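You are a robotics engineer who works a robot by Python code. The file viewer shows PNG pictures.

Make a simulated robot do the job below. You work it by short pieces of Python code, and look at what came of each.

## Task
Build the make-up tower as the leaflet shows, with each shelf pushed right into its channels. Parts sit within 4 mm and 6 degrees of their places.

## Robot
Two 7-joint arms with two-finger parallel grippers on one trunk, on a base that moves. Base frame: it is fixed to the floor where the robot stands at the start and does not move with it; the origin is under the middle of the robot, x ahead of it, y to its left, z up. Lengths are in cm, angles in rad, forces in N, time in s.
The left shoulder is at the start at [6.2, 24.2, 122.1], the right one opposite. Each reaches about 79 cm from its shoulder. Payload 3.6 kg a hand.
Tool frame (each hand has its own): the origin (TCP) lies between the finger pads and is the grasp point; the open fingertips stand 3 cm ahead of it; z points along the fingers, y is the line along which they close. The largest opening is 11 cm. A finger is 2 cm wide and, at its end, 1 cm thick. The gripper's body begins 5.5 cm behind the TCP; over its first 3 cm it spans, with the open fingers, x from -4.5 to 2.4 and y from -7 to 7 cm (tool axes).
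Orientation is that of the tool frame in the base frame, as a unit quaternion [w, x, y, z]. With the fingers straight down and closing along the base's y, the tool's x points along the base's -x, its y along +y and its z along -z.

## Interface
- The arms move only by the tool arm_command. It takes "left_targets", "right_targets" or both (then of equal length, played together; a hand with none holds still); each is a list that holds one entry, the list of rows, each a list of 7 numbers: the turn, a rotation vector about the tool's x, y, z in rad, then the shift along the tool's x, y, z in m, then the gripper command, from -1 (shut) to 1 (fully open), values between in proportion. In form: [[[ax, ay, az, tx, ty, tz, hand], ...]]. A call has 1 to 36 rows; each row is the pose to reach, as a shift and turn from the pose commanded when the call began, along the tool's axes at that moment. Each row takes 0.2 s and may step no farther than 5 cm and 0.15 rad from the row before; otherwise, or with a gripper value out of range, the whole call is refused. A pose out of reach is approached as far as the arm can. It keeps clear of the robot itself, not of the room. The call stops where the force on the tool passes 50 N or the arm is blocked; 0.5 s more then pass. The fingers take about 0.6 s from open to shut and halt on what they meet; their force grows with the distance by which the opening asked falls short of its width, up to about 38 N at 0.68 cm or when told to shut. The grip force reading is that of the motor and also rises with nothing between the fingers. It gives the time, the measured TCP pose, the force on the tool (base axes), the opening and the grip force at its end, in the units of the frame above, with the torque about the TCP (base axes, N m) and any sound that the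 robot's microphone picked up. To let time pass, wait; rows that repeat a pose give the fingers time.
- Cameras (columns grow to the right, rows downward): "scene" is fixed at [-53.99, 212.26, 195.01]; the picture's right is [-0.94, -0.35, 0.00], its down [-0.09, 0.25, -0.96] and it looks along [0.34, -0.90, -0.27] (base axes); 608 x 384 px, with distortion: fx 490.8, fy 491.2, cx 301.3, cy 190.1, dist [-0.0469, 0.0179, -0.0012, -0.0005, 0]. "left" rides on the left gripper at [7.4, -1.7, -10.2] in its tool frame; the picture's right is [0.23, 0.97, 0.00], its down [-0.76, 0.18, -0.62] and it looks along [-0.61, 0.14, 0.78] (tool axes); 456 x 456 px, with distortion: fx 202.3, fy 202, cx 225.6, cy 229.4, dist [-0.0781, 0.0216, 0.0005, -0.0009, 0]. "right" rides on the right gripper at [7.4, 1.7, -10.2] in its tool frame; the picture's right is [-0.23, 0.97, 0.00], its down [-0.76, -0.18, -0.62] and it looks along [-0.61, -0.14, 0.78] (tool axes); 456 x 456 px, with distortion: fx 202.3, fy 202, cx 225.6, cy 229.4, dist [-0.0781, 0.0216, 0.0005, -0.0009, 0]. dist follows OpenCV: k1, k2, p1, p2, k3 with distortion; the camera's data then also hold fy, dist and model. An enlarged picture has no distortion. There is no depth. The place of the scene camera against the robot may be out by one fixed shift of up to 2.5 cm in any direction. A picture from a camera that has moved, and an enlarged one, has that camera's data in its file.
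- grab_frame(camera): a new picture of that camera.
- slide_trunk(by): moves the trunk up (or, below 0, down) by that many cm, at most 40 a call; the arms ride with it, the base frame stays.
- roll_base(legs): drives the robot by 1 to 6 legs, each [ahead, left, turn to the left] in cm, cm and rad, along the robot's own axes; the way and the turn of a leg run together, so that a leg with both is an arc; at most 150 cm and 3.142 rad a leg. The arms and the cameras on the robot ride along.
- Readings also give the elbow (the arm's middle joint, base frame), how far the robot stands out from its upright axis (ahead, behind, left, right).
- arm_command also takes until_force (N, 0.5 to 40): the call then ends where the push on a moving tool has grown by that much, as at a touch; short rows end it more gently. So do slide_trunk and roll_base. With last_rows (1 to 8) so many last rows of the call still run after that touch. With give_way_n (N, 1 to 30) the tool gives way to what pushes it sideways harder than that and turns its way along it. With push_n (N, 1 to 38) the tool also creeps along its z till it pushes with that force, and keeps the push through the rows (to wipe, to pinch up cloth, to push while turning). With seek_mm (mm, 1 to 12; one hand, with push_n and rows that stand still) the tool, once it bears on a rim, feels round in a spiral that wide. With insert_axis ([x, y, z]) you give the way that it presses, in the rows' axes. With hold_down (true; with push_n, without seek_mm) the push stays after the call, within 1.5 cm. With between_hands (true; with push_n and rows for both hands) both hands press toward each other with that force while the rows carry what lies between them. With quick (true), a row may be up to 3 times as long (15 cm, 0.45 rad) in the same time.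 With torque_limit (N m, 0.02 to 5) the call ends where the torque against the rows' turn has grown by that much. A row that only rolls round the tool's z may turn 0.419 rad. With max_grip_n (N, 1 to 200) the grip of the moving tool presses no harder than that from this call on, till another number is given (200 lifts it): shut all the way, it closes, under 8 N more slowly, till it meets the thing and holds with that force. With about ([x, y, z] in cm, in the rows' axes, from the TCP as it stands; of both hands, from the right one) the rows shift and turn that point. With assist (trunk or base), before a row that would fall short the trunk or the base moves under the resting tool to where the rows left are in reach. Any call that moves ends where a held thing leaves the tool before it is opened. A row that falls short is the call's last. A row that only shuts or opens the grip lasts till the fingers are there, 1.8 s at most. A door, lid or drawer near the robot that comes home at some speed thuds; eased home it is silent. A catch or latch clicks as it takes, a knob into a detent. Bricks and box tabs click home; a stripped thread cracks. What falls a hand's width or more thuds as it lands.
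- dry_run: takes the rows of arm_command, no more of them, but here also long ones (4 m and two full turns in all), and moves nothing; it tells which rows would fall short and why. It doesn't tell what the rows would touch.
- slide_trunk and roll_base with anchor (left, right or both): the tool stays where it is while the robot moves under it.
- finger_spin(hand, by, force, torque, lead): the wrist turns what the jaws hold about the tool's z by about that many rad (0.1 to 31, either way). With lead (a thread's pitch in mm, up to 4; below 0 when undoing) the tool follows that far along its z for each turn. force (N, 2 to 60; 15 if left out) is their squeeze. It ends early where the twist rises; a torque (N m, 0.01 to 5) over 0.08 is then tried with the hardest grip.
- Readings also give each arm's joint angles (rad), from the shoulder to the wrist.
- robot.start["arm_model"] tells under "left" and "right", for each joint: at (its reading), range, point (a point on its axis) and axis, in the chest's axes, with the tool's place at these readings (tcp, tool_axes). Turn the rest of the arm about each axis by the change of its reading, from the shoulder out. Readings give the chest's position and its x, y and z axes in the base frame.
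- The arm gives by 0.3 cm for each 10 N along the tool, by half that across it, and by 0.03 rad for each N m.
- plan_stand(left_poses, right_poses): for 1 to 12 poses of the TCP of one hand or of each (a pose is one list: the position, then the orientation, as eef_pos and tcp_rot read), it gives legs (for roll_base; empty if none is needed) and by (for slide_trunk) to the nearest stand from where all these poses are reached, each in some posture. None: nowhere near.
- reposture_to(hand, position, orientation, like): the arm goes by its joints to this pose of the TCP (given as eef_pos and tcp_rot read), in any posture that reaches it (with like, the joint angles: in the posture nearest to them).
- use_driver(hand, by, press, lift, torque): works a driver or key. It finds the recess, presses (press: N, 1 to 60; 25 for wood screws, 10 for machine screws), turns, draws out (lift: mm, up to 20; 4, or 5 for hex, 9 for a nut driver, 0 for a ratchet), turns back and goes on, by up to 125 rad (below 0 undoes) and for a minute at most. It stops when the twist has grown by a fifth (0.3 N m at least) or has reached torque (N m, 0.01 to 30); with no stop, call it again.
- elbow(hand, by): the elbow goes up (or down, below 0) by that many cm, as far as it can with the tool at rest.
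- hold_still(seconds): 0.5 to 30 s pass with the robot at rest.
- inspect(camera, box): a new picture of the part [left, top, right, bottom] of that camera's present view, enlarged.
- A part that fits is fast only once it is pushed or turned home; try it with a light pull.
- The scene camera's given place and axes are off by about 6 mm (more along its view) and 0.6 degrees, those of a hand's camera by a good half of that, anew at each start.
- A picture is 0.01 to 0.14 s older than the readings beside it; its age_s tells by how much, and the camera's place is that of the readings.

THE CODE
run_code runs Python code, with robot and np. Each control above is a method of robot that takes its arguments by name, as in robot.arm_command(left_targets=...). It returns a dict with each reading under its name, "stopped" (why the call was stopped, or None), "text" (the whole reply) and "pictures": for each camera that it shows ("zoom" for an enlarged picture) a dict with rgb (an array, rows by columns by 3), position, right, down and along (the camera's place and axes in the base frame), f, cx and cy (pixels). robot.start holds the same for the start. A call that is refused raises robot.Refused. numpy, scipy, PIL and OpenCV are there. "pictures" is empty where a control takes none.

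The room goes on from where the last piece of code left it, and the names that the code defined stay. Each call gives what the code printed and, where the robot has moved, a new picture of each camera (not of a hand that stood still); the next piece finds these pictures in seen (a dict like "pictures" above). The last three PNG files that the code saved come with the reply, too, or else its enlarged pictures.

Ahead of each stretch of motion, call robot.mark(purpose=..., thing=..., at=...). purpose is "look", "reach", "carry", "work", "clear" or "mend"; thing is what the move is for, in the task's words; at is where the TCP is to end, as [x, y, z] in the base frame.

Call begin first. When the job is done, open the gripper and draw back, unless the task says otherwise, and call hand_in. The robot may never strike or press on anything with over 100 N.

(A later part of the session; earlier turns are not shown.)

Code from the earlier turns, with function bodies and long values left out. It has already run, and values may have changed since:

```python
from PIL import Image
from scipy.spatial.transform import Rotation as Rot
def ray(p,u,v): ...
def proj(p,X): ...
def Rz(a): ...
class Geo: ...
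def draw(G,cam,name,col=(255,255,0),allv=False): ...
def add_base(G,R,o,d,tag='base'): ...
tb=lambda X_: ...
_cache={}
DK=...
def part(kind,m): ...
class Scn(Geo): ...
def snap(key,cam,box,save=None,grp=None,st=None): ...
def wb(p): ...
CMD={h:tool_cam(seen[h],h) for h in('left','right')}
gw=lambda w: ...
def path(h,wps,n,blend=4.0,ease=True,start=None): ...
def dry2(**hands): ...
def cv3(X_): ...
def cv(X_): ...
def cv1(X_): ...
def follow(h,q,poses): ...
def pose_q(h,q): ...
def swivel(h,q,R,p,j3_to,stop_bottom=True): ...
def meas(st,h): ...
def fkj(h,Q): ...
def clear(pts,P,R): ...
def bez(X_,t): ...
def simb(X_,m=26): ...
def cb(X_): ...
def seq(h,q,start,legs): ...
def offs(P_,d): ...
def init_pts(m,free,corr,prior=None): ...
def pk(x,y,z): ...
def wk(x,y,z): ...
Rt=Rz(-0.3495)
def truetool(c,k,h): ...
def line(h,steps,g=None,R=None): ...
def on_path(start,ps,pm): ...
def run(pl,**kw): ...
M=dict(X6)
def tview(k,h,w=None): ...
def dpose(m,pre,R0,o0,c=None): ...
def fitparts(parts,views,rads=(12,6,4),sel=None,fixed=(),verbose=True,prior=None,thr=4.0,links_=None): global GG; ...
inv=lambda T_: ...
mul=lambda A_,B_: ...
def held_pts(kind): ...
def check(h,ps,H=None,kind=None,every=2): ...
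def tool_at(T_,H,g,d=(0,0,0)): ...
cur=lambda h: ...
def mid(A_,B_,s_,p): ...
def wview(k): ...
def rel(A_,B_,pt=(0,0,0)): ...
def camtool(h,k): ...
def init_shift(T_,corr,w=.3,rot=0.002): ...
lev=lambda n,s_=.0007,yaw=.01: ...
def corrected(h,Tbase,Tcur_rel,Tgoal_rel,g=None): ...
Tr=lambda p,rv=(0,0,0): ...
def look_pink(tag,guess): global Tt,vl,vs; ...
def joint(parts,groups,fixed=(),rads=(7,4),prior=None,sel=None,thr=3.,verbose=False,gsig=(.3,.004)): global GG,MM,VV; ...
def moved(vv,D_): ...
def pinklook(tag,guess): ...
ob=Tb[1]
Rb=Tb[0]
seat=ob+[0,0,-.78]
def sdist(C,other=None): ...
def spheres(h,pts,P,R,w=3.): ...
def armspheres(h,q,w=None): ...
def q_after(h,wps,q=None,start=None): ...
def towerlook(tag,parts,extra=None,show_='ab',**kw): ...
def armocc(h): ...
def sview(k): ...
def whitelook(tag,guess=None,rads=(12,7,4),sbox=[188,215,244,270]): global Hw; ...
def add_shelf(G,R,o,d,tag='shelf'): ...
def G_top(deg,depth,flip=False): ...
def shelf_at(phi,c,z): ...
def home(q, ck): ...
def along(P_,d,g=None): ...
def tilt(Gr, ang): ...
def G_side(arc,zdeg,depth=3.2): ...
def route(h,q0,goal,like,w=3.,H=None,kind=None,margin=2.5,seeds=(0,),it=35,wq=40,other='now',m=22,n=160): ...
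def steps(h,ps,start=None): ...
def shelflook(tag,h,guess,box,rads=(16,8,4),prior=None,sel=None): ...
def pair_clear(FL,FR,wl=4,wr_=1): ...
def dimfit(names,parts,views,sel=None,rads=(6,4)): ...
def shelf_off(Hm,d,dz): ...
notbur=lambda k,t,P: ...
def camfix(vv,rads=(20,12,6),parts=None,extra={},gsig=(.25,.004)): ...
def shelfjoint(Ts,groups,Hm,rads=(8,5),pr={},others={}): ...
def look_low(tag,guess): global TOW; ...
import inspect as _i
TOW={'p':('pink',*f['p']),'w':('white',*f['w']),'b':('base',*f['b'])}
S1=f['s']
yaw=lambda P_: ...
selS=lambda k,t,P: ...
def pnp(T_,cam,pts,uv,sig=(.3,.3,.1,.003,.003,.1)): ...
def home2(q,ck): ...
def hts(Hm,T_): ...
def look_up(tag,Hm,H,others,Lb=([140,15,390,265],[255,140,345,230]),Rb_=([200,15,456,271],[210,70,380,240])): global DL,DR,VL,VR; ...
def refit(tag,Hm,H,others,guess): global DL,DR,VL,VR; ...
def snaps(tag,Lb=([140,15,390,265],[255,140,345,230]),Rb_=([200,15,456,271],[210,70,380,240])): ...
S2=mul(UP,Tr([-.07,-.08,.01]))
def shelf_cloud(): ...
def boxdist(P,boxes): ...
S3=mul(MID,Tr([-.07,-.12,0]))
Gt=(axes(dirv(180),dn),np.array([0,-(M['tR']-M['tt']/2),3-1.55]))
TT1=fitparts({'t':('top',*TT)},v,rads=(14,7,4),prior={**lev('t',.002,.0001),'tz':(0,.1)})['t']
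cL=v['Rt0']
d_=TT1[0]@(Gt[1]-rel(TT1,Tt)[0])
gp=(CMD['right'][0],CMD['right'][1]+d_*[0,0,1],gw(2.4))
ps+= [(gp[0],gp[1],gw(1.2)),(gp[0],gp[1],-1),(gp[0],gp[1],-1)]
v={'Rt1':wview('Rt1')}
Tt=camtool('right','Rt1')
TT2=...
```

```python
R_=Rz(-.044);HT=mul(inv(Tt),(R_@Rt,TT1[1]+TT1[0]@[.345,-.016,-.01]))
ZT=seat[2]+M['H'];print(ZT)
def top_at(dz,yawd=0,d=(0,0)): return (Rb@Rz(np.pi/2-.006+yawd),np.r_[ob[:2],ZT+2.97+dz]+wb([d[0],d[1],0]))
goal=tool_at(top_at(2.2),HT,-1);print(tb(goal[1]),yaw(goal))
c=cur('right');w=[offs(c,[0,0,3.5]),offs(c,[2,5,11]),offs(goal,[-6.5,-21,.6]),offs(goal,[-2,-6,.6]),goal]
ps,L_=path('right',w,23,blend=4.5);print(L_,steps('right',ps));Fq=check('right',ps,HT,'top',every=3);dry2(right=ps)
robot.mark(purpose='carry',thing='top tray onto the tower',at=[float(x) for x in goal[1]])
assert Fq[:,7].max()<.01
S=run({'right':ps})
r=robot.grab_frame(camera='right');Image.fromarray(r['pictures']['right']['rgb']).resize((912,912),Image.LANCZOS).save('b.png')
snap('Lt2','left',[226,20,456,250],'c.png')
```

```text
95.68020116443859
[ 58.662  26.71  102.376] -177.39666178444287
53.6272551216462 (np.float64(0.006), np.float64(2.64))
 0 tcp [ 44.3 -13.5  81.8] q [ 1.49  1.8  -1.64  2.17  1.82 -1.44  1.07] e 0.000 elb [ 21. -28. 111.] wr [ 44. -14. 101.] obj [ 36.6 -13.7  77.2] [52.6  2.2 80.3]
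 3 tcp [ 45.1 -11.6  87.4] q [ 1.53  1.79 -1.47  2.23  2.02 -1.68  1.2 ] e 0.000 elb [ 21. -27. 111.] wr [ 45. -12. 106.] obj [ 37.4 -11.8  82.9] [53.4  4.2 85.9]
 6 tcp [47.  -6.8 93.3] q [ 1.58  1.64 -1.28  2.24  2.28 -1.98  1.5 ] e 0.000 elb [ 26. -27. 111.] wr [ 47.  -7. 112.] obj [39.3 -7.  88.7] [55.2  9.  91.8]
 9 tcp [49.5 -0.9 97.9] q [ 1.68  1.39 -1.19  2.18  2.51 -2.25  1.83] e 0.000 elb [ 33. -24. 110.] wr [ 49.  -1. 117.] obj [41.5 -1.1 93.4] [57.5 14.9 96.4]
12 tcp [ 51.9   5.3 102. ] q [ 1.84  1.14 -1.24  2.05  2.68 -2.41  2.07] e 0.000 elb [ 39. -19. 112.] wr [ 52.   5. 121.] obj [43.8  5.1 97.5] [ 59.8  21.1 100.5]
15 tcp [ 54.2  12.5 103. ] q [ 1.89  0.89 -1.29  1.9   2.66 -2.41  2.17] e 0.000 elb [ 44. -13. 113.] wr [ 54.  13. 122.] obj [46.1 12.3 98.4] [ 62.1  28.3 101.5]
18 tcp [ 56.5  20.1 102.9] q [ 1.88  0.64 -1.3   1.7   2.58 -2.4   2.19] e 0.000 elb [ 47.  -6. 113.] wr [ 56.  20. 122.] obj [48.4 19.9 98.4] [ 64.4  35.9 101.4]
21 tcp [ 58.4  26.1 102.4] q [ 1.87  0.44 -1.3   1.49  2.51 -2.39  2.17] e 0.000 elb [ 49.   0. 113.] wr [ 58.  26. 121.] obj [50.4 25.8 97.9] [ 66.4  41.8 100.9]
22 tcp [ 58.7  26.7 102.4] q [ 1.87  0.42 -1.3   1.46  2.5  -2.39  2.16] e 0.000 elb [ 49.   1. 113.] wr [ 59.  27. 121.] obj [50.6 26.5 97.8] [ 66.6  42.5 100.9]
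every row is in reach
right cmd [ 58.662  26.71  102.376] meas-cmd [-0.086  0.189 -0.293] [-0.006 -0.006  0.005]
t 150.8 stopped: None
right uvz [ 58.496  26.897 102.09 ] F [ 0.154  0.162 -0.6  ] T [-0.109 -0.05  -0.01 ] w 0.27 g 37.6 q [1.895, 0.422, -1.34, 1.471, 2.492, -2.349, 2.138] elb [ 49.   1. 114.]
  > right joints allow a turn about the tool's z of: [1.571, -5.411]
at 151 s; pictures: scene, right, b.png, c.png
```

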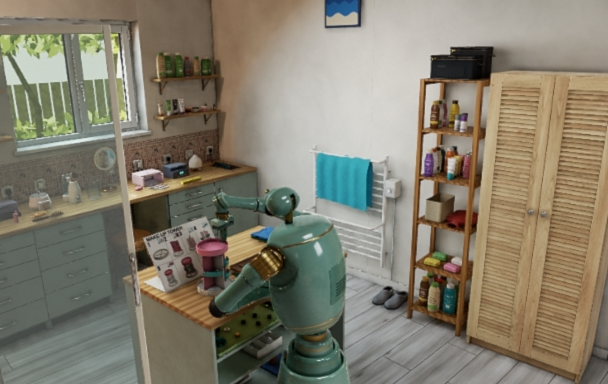

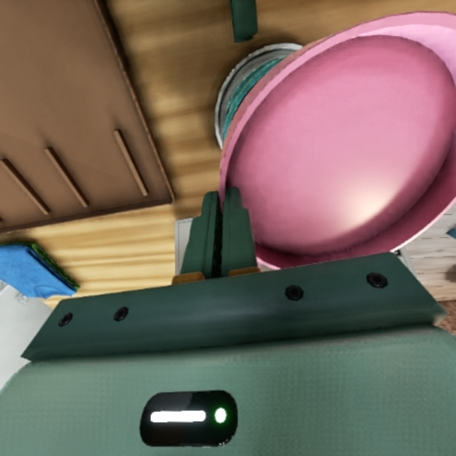

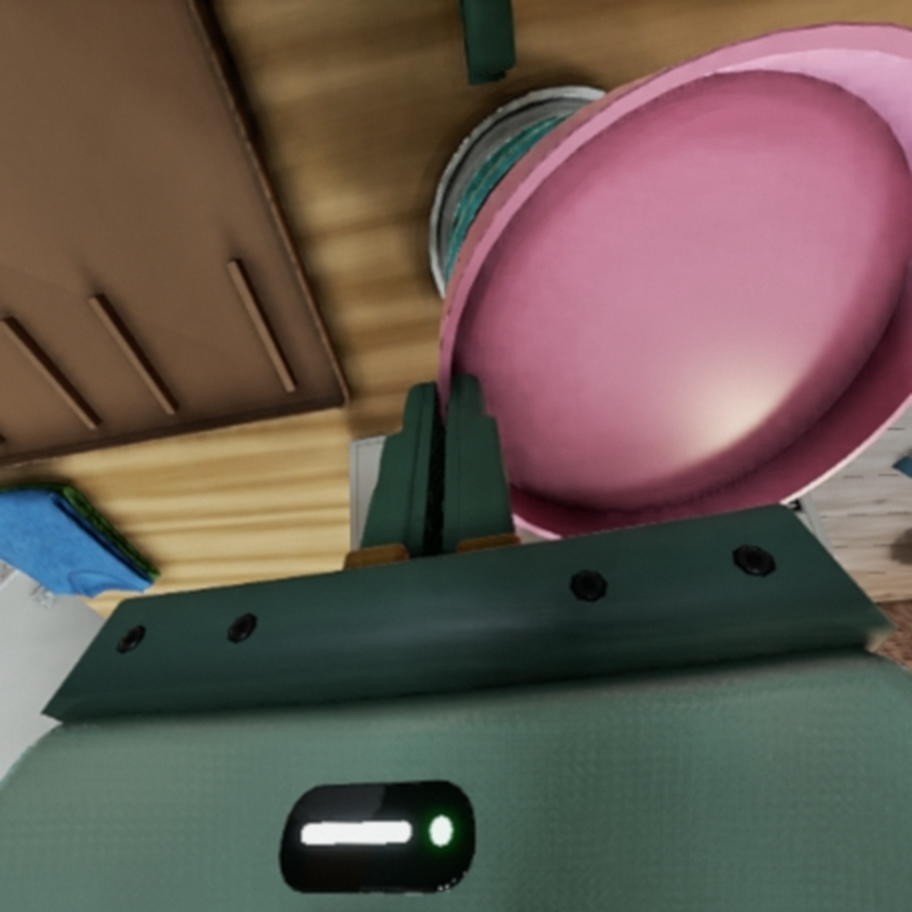

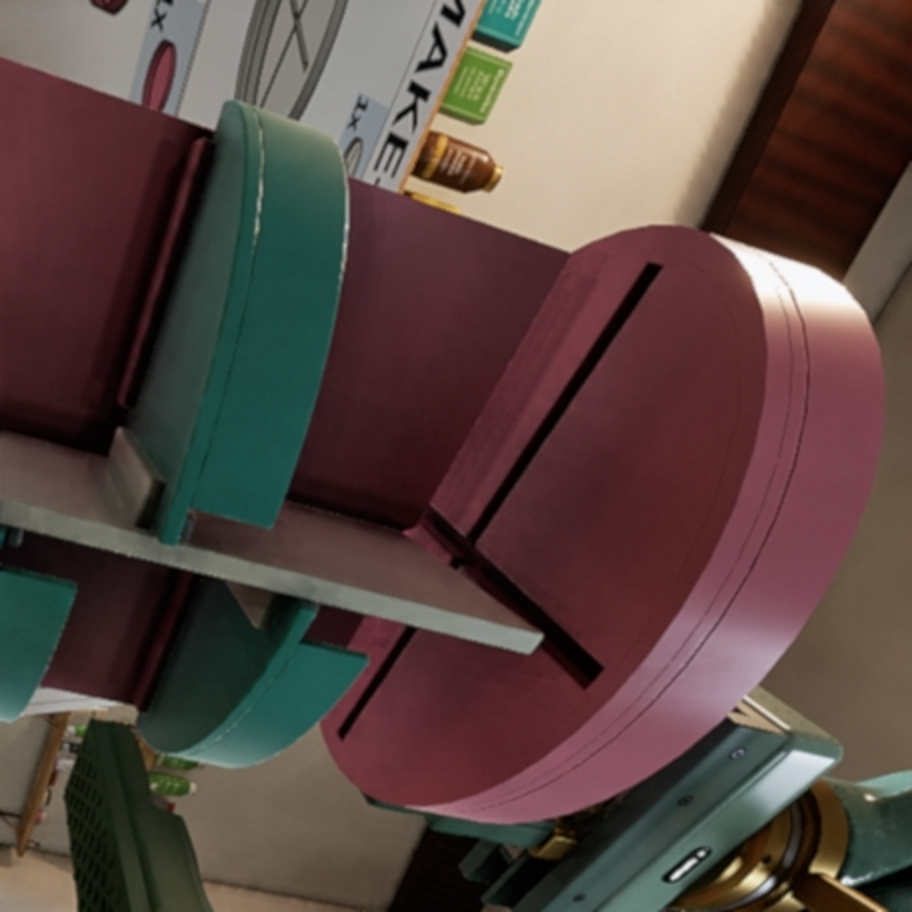

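```python
print([n for n in dir(Geo) if not n.startswith('__')],DK);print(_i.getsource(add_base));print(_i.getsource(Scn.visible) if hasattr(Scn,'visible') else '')
snap('Lt2z','left',[305,70,456,221],'a.png');snap('Lt2w','left',[130,0,456,326]);snap('Rt2','right',[190,0,456,266]);snap('St2','scene',[185,228,240,300],'b.png')
```

```text
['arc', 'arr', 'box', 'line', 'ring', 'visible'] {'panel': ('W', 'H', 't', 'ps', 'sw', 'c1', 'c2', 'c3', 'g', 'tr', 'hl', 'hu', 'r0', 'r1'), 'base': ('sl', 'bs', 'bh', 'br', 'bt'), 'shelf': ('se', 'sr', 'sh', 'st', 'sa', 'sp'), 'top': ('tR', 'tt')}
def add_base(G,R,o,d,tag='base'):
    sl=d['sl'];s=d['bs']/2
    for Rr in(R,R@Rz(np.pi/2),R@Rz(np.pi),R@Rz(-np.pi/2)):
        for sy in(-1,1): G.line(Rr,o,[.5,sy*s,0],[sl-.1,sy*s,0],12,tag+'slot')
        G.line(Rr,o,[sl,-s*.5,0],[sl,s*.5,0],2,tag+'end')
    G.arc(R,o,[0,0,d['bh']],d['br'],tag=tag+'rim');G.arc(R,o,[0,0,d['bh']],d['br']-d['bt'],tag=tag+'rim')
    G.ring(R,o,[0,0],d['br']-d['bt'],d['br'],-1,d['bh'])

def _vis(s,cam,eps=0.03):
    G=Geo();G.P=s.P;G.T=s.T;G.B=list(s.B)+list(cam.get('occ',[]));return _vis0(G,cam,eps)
at 151 s; pictures: a.png, b.png
```

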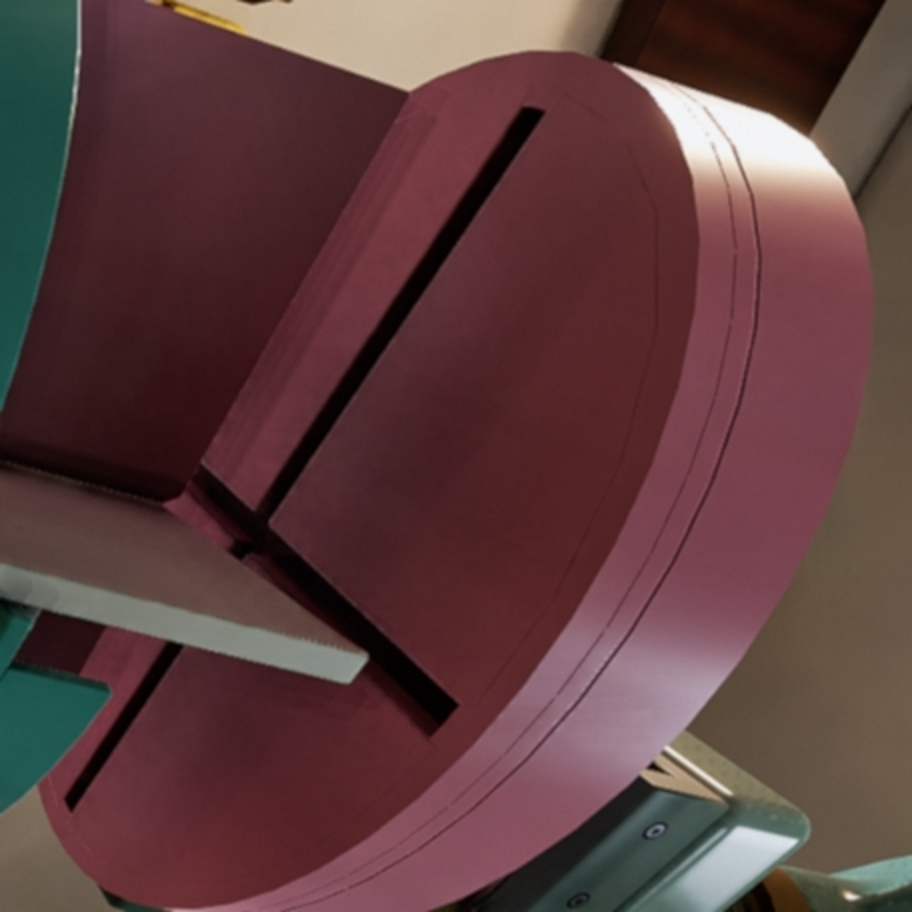

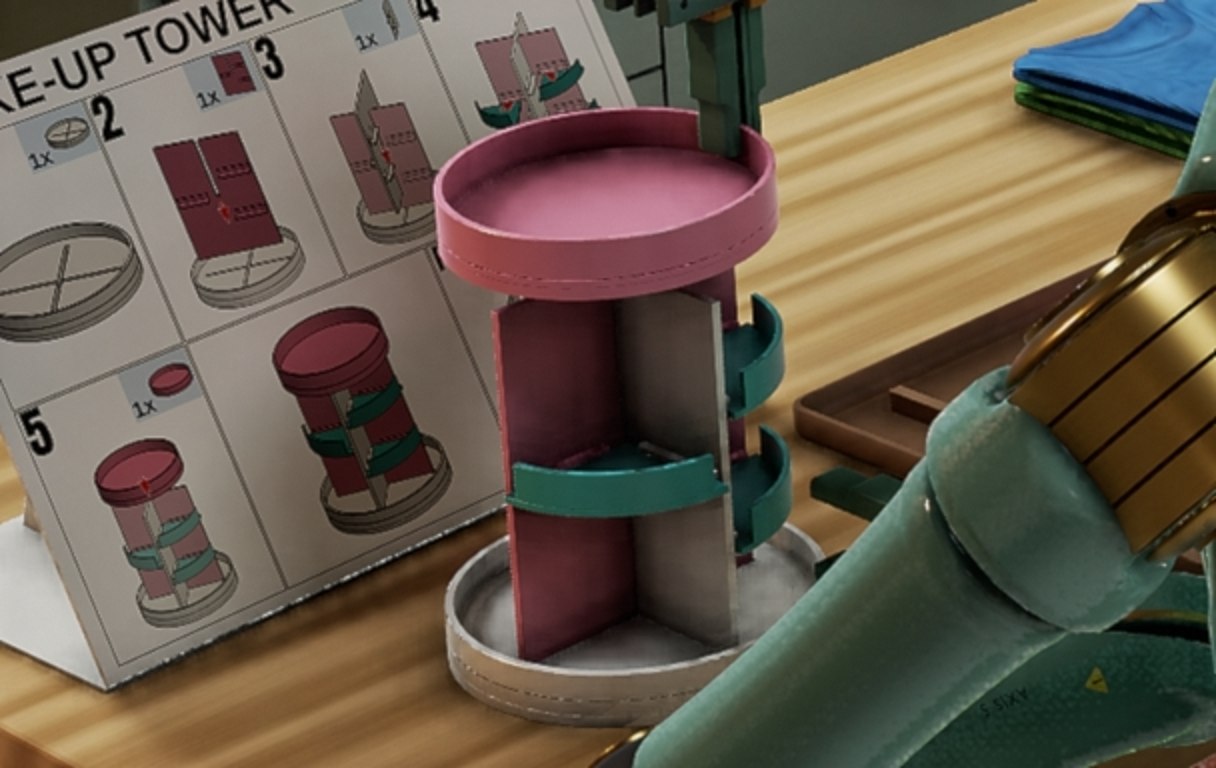

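```python
M.update(th=2.97,gs=.6,gl=7.28,tf=1.95);DK['top']=('tR','tt','th','gs','gl','tf');_cache.clear()
def add_top(G,R,o,d,tag='top'):
    G.arc(R,o,[0,0,0],d['tR'],tag=tag+'rim');G.arc(R,o,[0,0,0],d['tR']-d['tt'],tag=tag+'rim');G.arc(R,o,[0,0,-d['th']],d['tR'],tag=tag+'under')
    s=d['gs']/2;z=-d['th']
    for k in range(4):
        Rr=R@Rz(k*np.pi/2)
        for sy in(-1,1): G.line(Rr,o,[.6,sy*s,z],[d['gl']-.15,sy*s,z],14,tag+'slot')
        G.line(Rr,o,[d['gl'],-s*.5,z],[d['gl'],s*.5,z],4,tag+'end')
    G.ring(R,o,[0,0],d['tR']-d['tt'],d['tR'],-d['tf'],0);G.ring(R,o,[0,0],0,d['tR'],-d['th']+.02,-d['tf'])
# in-hand pose now (right camera, tool frame)
Tt=camtool('right','Rt2');vR={'Rt2':wview('Rt2')}
Tr_=fitparts({'t':('top',*mul(Tt,HT))},vR,rads=(14,7,4),prior={**lev('t',.02,.0001),'tz':(0,.1)},sel=lambda k,t,P:np.char.endswith(t,'rim'))['t'];draw(GG,vR['Rt2'],'c.png')
TOP0=top_at(0);print('by right camera+readings',rel(TOP0,Tr_),'change in hand',rel(mul(Tt,HT),Tr_))
OTH={'l':('shelf',*S1),'u':('shelf',*S2),'m':('shelf',*S3)}
VL={k:wview(k) for k in('Lt2w','Lt2z')}
DL=camfix(VL,extra={'t':('top',*Tr_),**OTH});VL=moved(VL,DL)
pts=[[0,7.28,-2.97],[-7.28,0,-2.97],[0,-7.28,-2.97],[0,0,-2.97]];uv=[[535,109],[448,722],[70,807],[257,529]]
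print(proj(VL['Lt2z'],np.array(pts)@Tr_[0].T+Tr_[1]))
T0=pnp(Tr_,VL['Lt2z'],pts,uv,sig=(.15,.15,.15,.01,.01,.1));print(rel(TOP0,T0))
T1=fitparts({'t':('top',*T0),**TOW,**OTH},VL,rads=(8,5,3),fixed=tuple(TOW)+tuple(OTH),prior={'ta':(0,.01),'tb':(0,.01)},sel=lambda k,t,P:np.char.startswith(t,'t:'))['t']
print('left camera',rel(TOP0,T1));draw(GG,VL['Lt2z'],'a.png');draw(GG,VL['Lt2w'],'b.png')
```

```text
tx=0.0424(0.004) ty=-0.0183(0.009) tz=-0.0707(0.023) ta=-0.0089(0.004) tb=0.0053(0.002) tc=-0.0000(0.000)
{'Rt2': (44, 0.38)}
by right camera+readings (array([0.013, 0.18 , 1.78 ]), array([-0.016, -0.004,  0.005])) change in hand (array([ 0.046, -0.002, -0.071]), array([-0.01 ,  0.002,  0.   ]))
cam shift [0.066 0.001 0.019] [-0.001 -0.004 -0.015]
[[496.902 106.85 ]
 [455.085 690.253]
 [ 65.349 816.294]
 [238.693 531.328]]
(array([-0.09 ,  0.269,  2.023]), array([-0.02 , -0.006,  0.08 ]))
tx=-0.0681(0.010) ty=0.0040(0.005) tz=-0.1157(0.006) ta=0.0036(0.001) tb=-0.0033(0.001) tc=-0.0011(0.001)
{'Lt2w': (158, 0.64), 'Lt2z': (146, 0.45)}
left camera (array([-0.155,  0.249,  1.908]), array([-0.016, -0.008,  0.079]))
at 151 s; pictures: c.png, a.png, b.png
```

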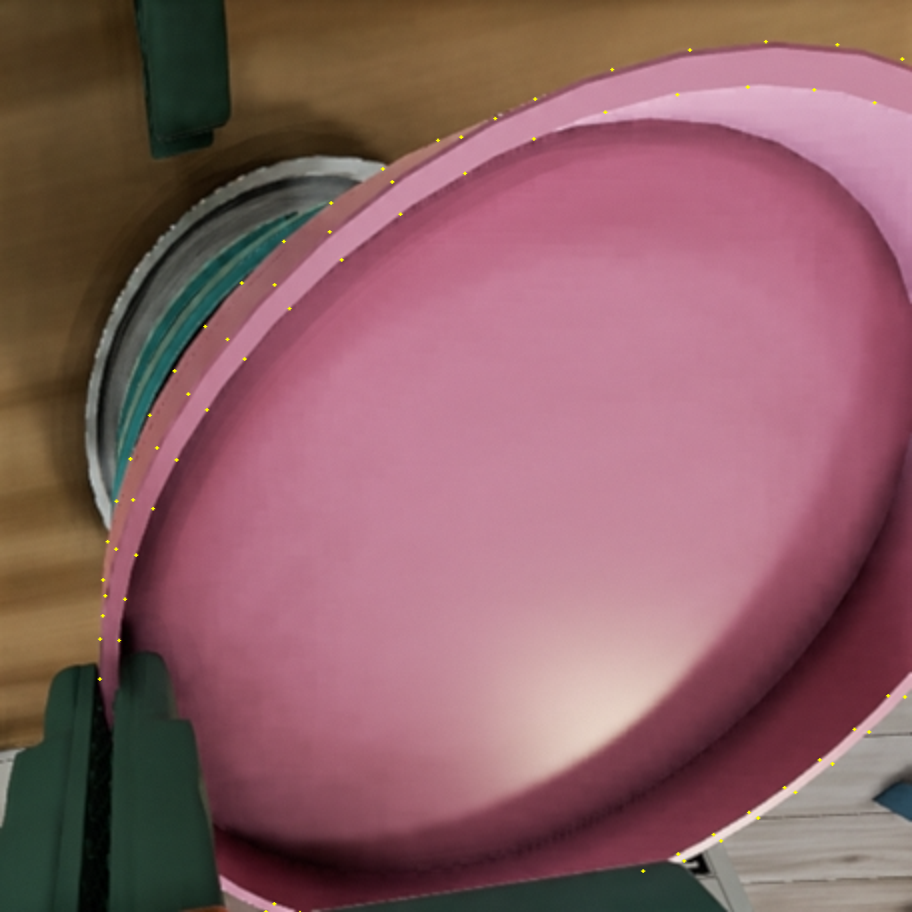

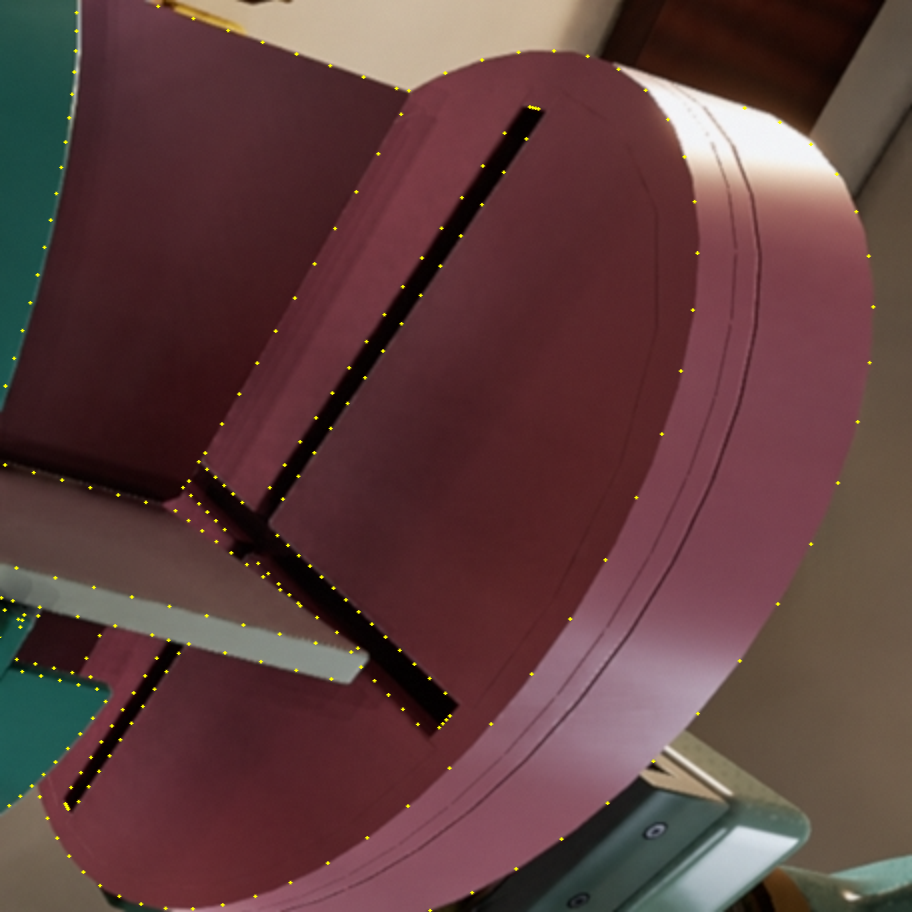

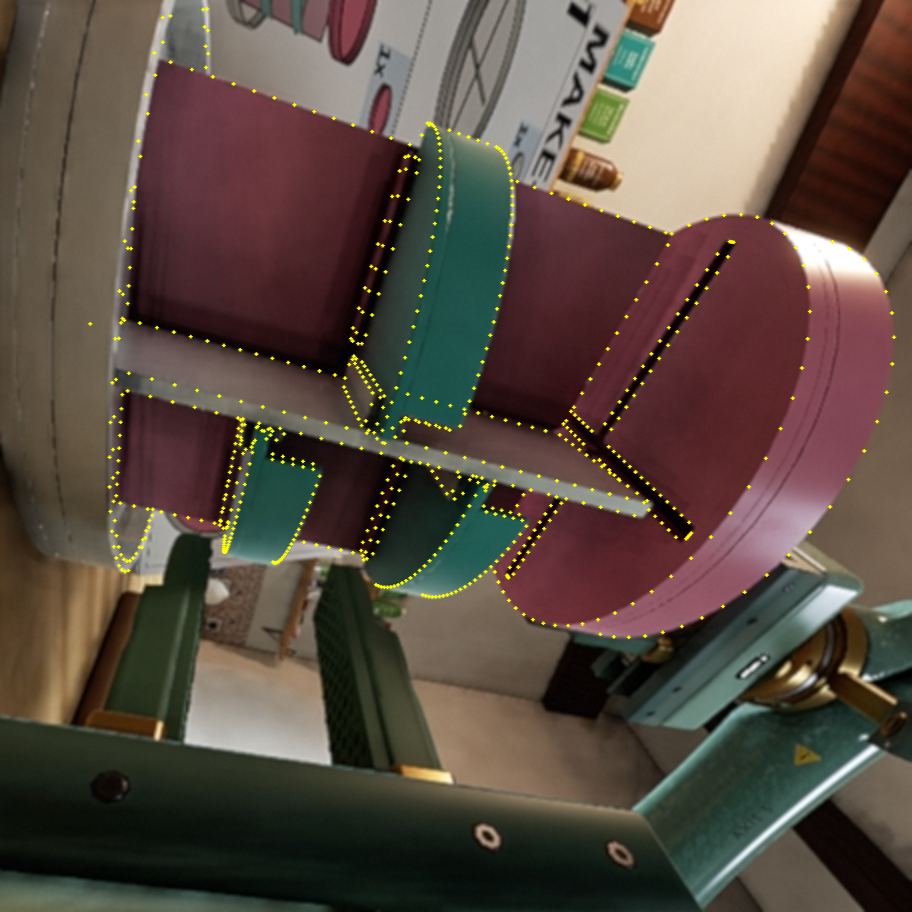

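```python
def toplook(tag,guess,take=True,show_=('z','S')):
    global TOW,fT,DS
    if take: snap(f'L{tag}z','left',[295,70,446,221]);snap(f'L{tag}w','left',[130,0,456,326]);snap(f'S{tag}','scene',[185,228,240,300])
    Tg=mul(TOP0,guess);ex={'t':('top',*Tg),**OTH}
    VL={k:wview(k) for k in(f'L{tag}w',f'L{tag}z')};VS={f'S{tag}':sview(f'S{tag}')}
    DL=camfix(VL,extra=ex);DS=camfix(VS,extra=ex,rads=(10,6,4),gsig=(.25,.0005))
    sel=lambda k,t,P:notbur(k,t,P)&~np.isin(np.char.partition(t,':')[:,0],list(OTH))
    fT=joint({**TOW,**ex},{'L':(moved(VL,DL),ob+[0,0,10]),'S':(moved(VS,DS),ob+[0,0,10])},fixed=('b',)+tuple(OTH),rads=(9,5,3),gsig=(.1,.003),sel=sel,
             prior={**lev('p',.003,.005),**lev('w',.003,.005),**{n+k:(0,.03) for n in'pw' for k in'xy'},**{n+'z':(0,.01) for n in'pw'},**lev('t',.01,.02),'tx':(0,.2),'ty':(0,.2),'tz':(0,.2),'Sa':(0,.0005),'Sb':(0,.0005),'Sc':(0,.0005)})
    Tt_=fT['t'];print('tray vs nominal (underside centre)',*rel(TOP0,Tt_,[0,0,-M['th']]))
    for n,pts in(('p',[[-7.2,0],[7.2,0]]),('w',[[0,-7.2],[0,7.2]])):
        print(n,'top ends in tray frame',[(rel(Tt_,fT[n],[*q,M['H']])[0]+[0,0,M['th']]).round(2).tolist() for q in pts],'yaw vs tray',round(float(rel((Tt_[0]@Rz(-np.pi/2),Tt_[1]),fT[n])[1][2]),4))
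    draw(GG,VV[f'L{tag}z'],'a.png');draw(GG,VV[f'S{tag}'],'b.png');return Tt_
T2_=toplook('t2',mul(inv(TOP0),T1),take=False)
```

```text
cam shift [0.066 0.001 0.019] [-0.001 -0.004 -0.015]
cam shift [ 0.275 -0.245 -0.213] [ 0. -0. -0.]
tray vs nominal (underside centre) [-0.037  0.261 -1.066] [-0.018 -0.004  0.086]
p top ends in tray frame [[0.73, 6.98, -1.79], [-0.42, -7.37, -2.0]] yaw vs tray -0.08
w top ends in tray frame [[-7.19, 0.45, -1.87], [7.15, -0.83, -1.93]] yaw vs tray -0.0889
at 151 s; pictures: a.png, b.png
```

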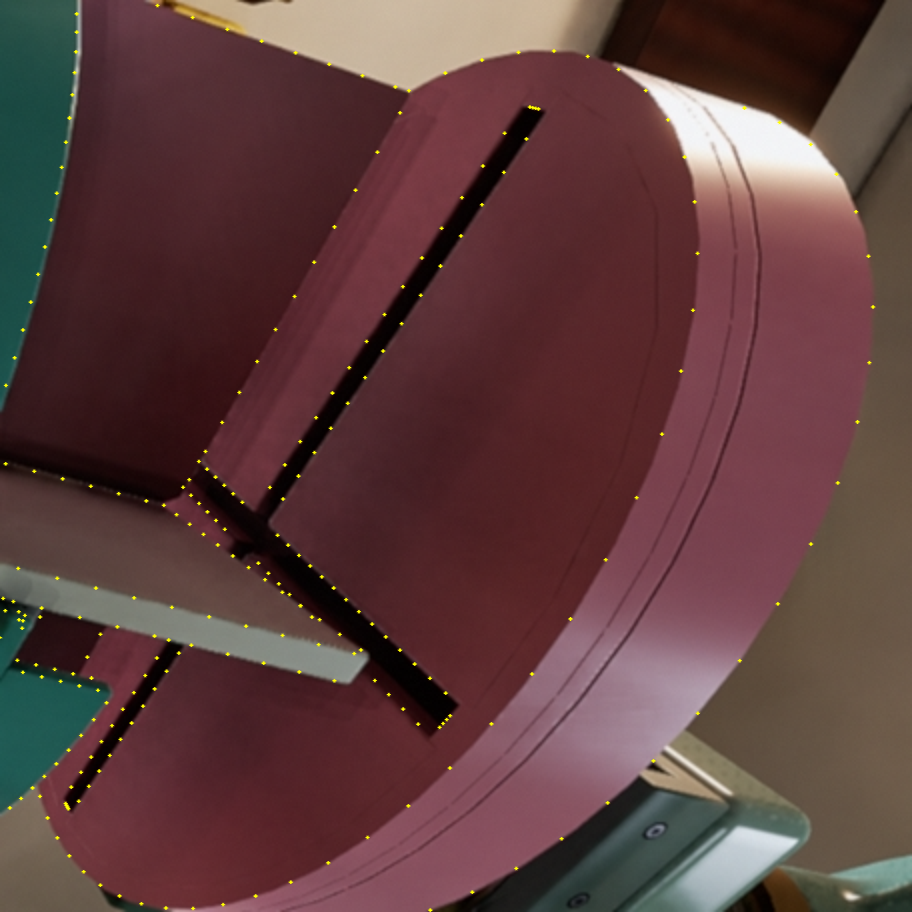

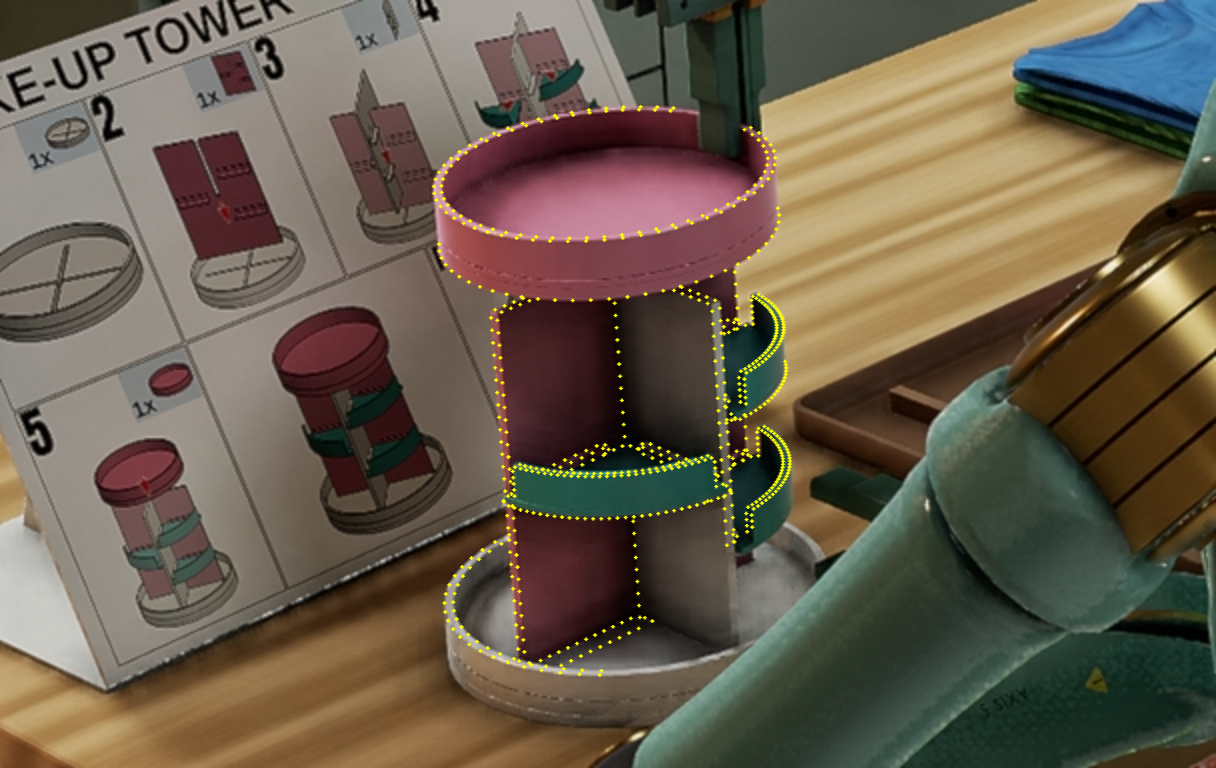

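```python
def crosstop(fT):
    P_=[fT['p'],fT['w']];R=Rot.from_matrix([p[0] for p in P_]).mean().as_matrix()@Rz(np.pi/2)
    cp,cw=[p[0]@[0,0,M['H']]+p[1] for p in P_];return (R,(cp+cw)/2)
def top_cmd(fT,gap,d=(0,0),dy=0.,tilt_=(0,0)):
    X=crosstop(fT);Tg=mul(X,Tr([d[0],d[1],M['th']+gap],[tilt_[0],tilt_[1],dy]));D_=mul(Tg,inv(fT['t']));R,p=mul(D_,CMD['right']);return (Rot.from_matrix(R).as_matrix(),p,-1),Tg
g_,Tg=top_cmd(fT,.25);print(tb(g_[1]),yaw(g_),rel(TOP0,Tg))
ps,_=path('right',[g_],6)
robot.mark(purpose='carry',thing='top tray onto the tower',at=[float(x) for x in g_[1]])
S=run({'right':ps},until_force=3)
T3_=toplook('t3',mul(inv(TOP0),Tg))
```

```text
[ 58.104  26.437 100.61 ] 177.76323971872742 (array([0.066, 0.051, 0.263]), array([-0.002,  0.003,  0.002]))
right cmd [ 58.104  26.437 100.61 ] meas-cmd [-0.049  0.134 -0.205] [-0.007  0.001  0.   ]
t 152.6 stopped: None
right uvz [ 58.038  26.634 100.38 ] F [ 0.256 -0.119 -2.4  ] T [-0.101 -0.015  0.02 ] w 0.25 g 37.8 q [1.861, 0.454, -1.349, 1.524, 2.447, -2.281, 2.199] elb [ 48.  -0. 112.]
  > right joints allow a turn about the tool's z of: [1.571, -5.585]
cam shift [0.075 0.003 0.03 ] [-0.001 -0.003 -0.013]
cam shift [ 0.321 -0.282 -0.242] [ 0. -0.  0.]
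tray vs nominal (underside centre) [-0.    -0.003 -2.68 ] [ 0.     0.008 -0.003]
p top ends in tray frame [[0.07, 7.23, -0.29], [0.2, -7.17, -0.26]] yaw vs tray 0.0088
w top ends in tray frame [[-7.23, 0.04, -0.35], [7.17, 0.03, -0.22]] yaw vs tray -0.0009
at 153 s; pictures: scene, right, a.png, b.png
```

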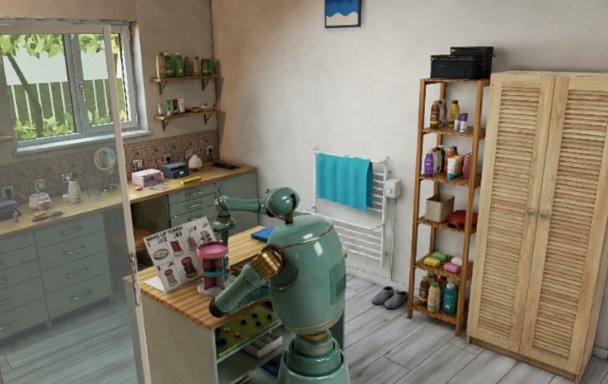

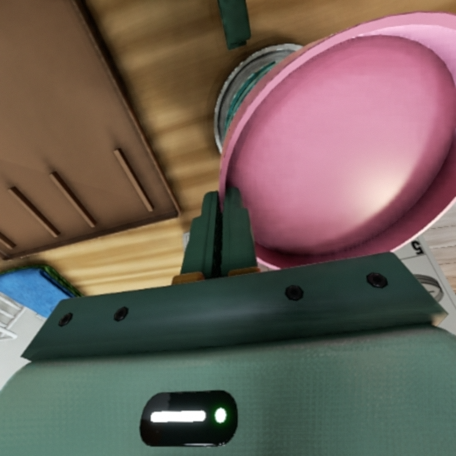

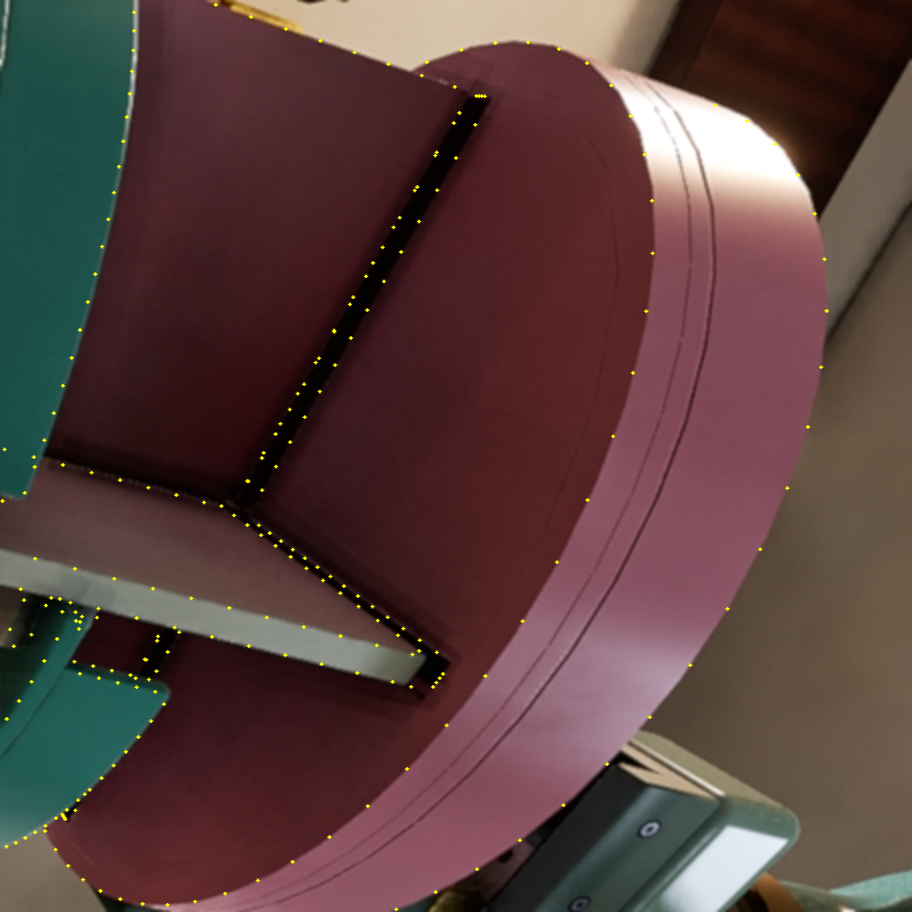

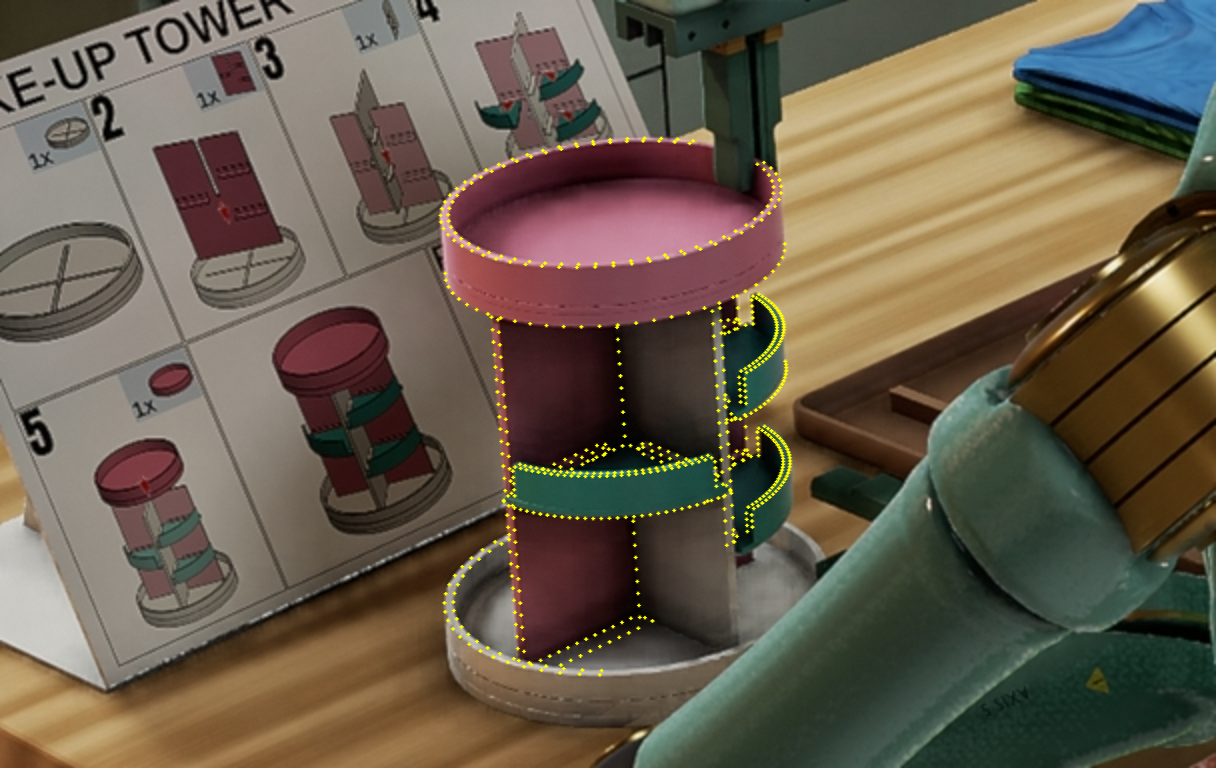

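```python
w=[top_cmd(fT,gap,d=(.015,0),tilt_=(0,.002))[0] for gap in(.2,.1,0,-.1,-.2,-.3)]
Tg=top_cmd(fT,-.3)[1]
robot.mark(purpose='work',thing='seat the top tray on the panels',at=[float(x) for x in top_cmd(fT,-.65)[0][1]])
S=run({'right':w},until_force=3)
T4_=toplook('t4',mul(inv(TOP0),top_cmd(fT,-.25)[1]))
```

```text
right cmd [ 58.173  26.475 100.039] meas-cmd [-0.039  0.168 -0.253] [-0.002  0.     0.005]
t 154.3 stopped: None
right uvz [58.1   26.699 99.79 ] F [-0.897  0.418 -1.3  ] T [-0.093  0.051 -0.06 ] w 0.25 g 37.8 q [1.843, 0.454, -1.344, 1.527, 2.421, -2.272, 2.183] elb [ 48.  -0. 112.]
  > right joints allow a turn about the tool's z of: [1.571, -5.585]
cam shift [ 0.082 -0.007  0.023] [-0.    -0.003 -0.012]
cam shift [ 0.302 -0.266 -0.228] [ 0. -0.  0.]
tray vs nominal (underside centre) [ 0.122  0.056 -3.192] [ 0.005  0.003 -0.003]
p top ends in tray frame [[-0.02, 7.15, 0.21], [0.12, -7.25, 0.28]] yaw vs tray 0.0097
w top ends in tray frame [[-7.34, -0.02, 0.21], [7.06, 0.01, 0.26]] yaw vs tray 0.0022
at 154 s; pictures: scene, right, a.png, b.png
```

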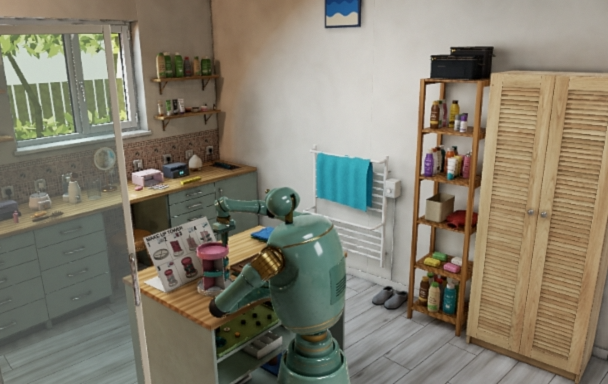

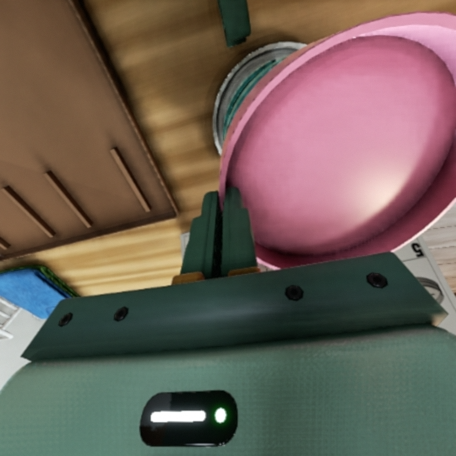

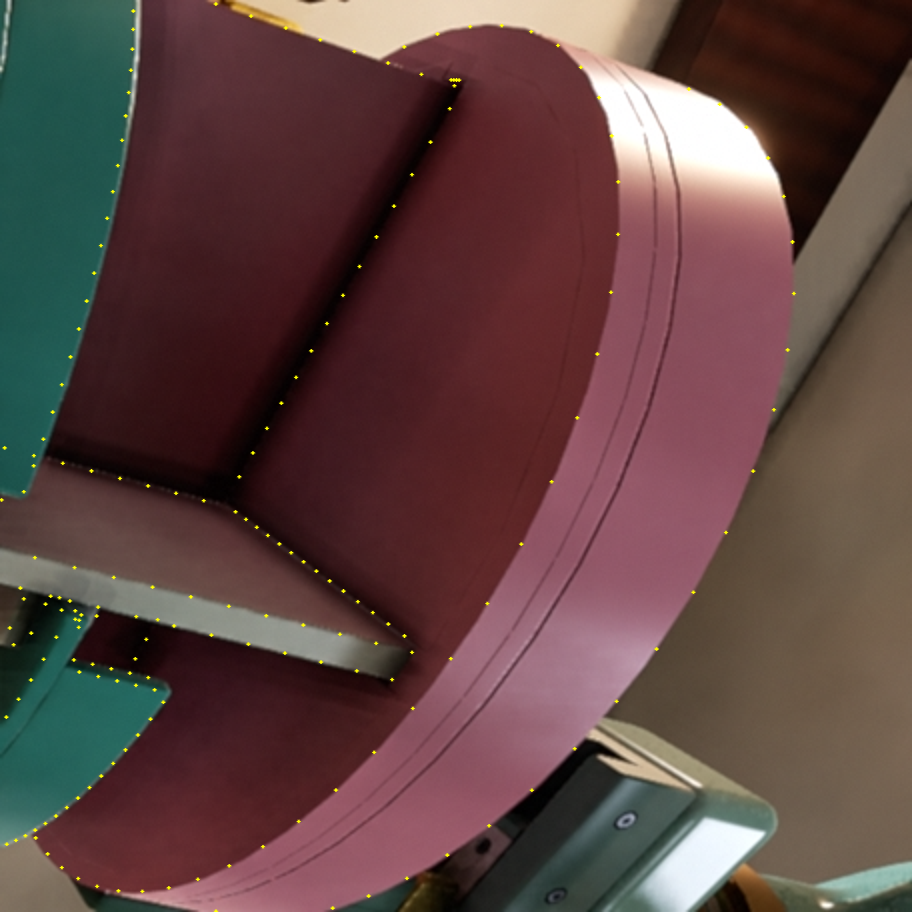

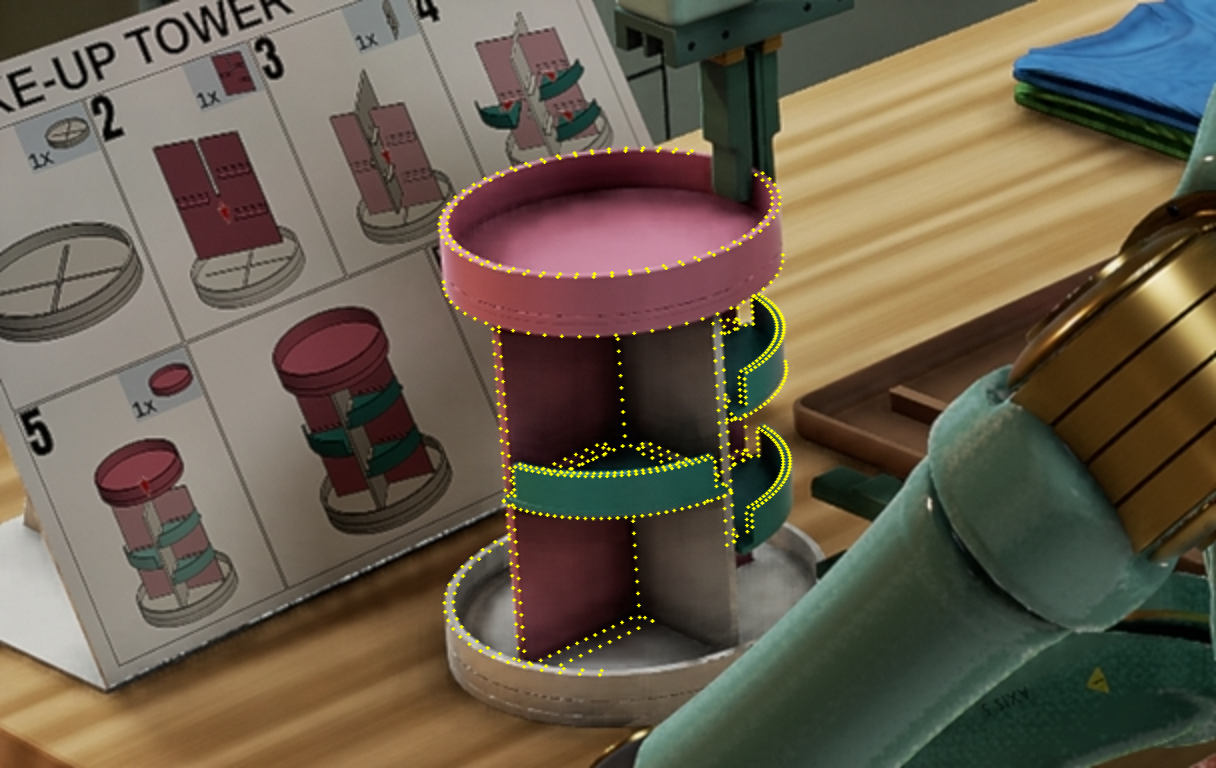

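```python
w=line('right',[[0,0,-d] for d in(.1,.2,.3,.4,.48,.56,.64,.72)])
S=run({'right':w},until_force=4)
print(S['text'][:600])
T5_=toplook('t5',mul(mul(inv(TOP0),T4_),Tr([0,0,-.42])))
```

```text
right cmd [58.173 26.475 99.492] meas-cmd [ 0.003  0.116 -0.   ] [-0.001 -0.     0.006]
t 155.7 stopped: stopped in row 4 (right hand): the force on the tool changed by as much as was asked; the commanded pose now lies on the row's line, as far along as the tool got
right uvz [58.253 26.542 99.5  ] F [ 0.162 -0.154  0.4  ] T [-0.101 -0.015  0.   ] w 0.25 g 37.5 q [1.836, 0.459, -1.342, 1.534, 2.412, -2.267, 2.18] elb [ 48.  -0. 111.]
  > right joints allow a turn about the tool's z of: [1.571, -5.585]
  > stopped in row 4 (right hand): the force on the tool changed by as much as was asked; the commanded pose now lies on the row's line, as far along as the tool got
time_s: 155.7
left_eef_pos: [53.43, 13.17, 83.69]
left_tcp_rot: [0.58, 0.581, 0.404, 0.403]
left_wrist_force: [0.0, -0.6, -0.5]
left_torque: [0.01, -0.03, -0.02]
left_gripper_width: 3.3
left_grasp_force: 0.0
left_joint angles: [1.025, 0.213, -1.822, 1.932, -0.225, -1.939, 0.691]
left_elbow: [44.42, 46.64, 87.46]
right_eef_pos: [63.82, 4.99, 99.5]
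right_tcp_rot: [0.0, 0.188, 0.982, 0.005]
right_wrist_force: [0.1, -0.2, 0.4]
right_torque: [-0.1, 0.02, 0.0]
right_gripper_width: 0.25
right_grasp_force: 37.5
right_joint angles: [1.836, 0.459, -1.342, 1.534, 2.412, -2.267, 2.18]
right_elbow: [45.46,
cam shift [0.084 0.014 0.021] [-0.    -0.    -0.016]
cam shift [ 0.403 -0.328 -0.287] [ 0. -0.  0.]
tray vs nominal (underside centre) [ 0.112  0.008 -3.494] [ 0.005  0.002 -0.007]
p top ends in tray frame [[-0.1, 7.21, 0.5], [0.12, -7.19, 0.58]] yaw vs tray 0.0148
w top ends in tray frame [[-7.36, 0.01, 0.51], [7.04, 0.08, 0.56]] yaw vs tray 0.0053
at 156 s; pictures: scene, a.png, b.png
```

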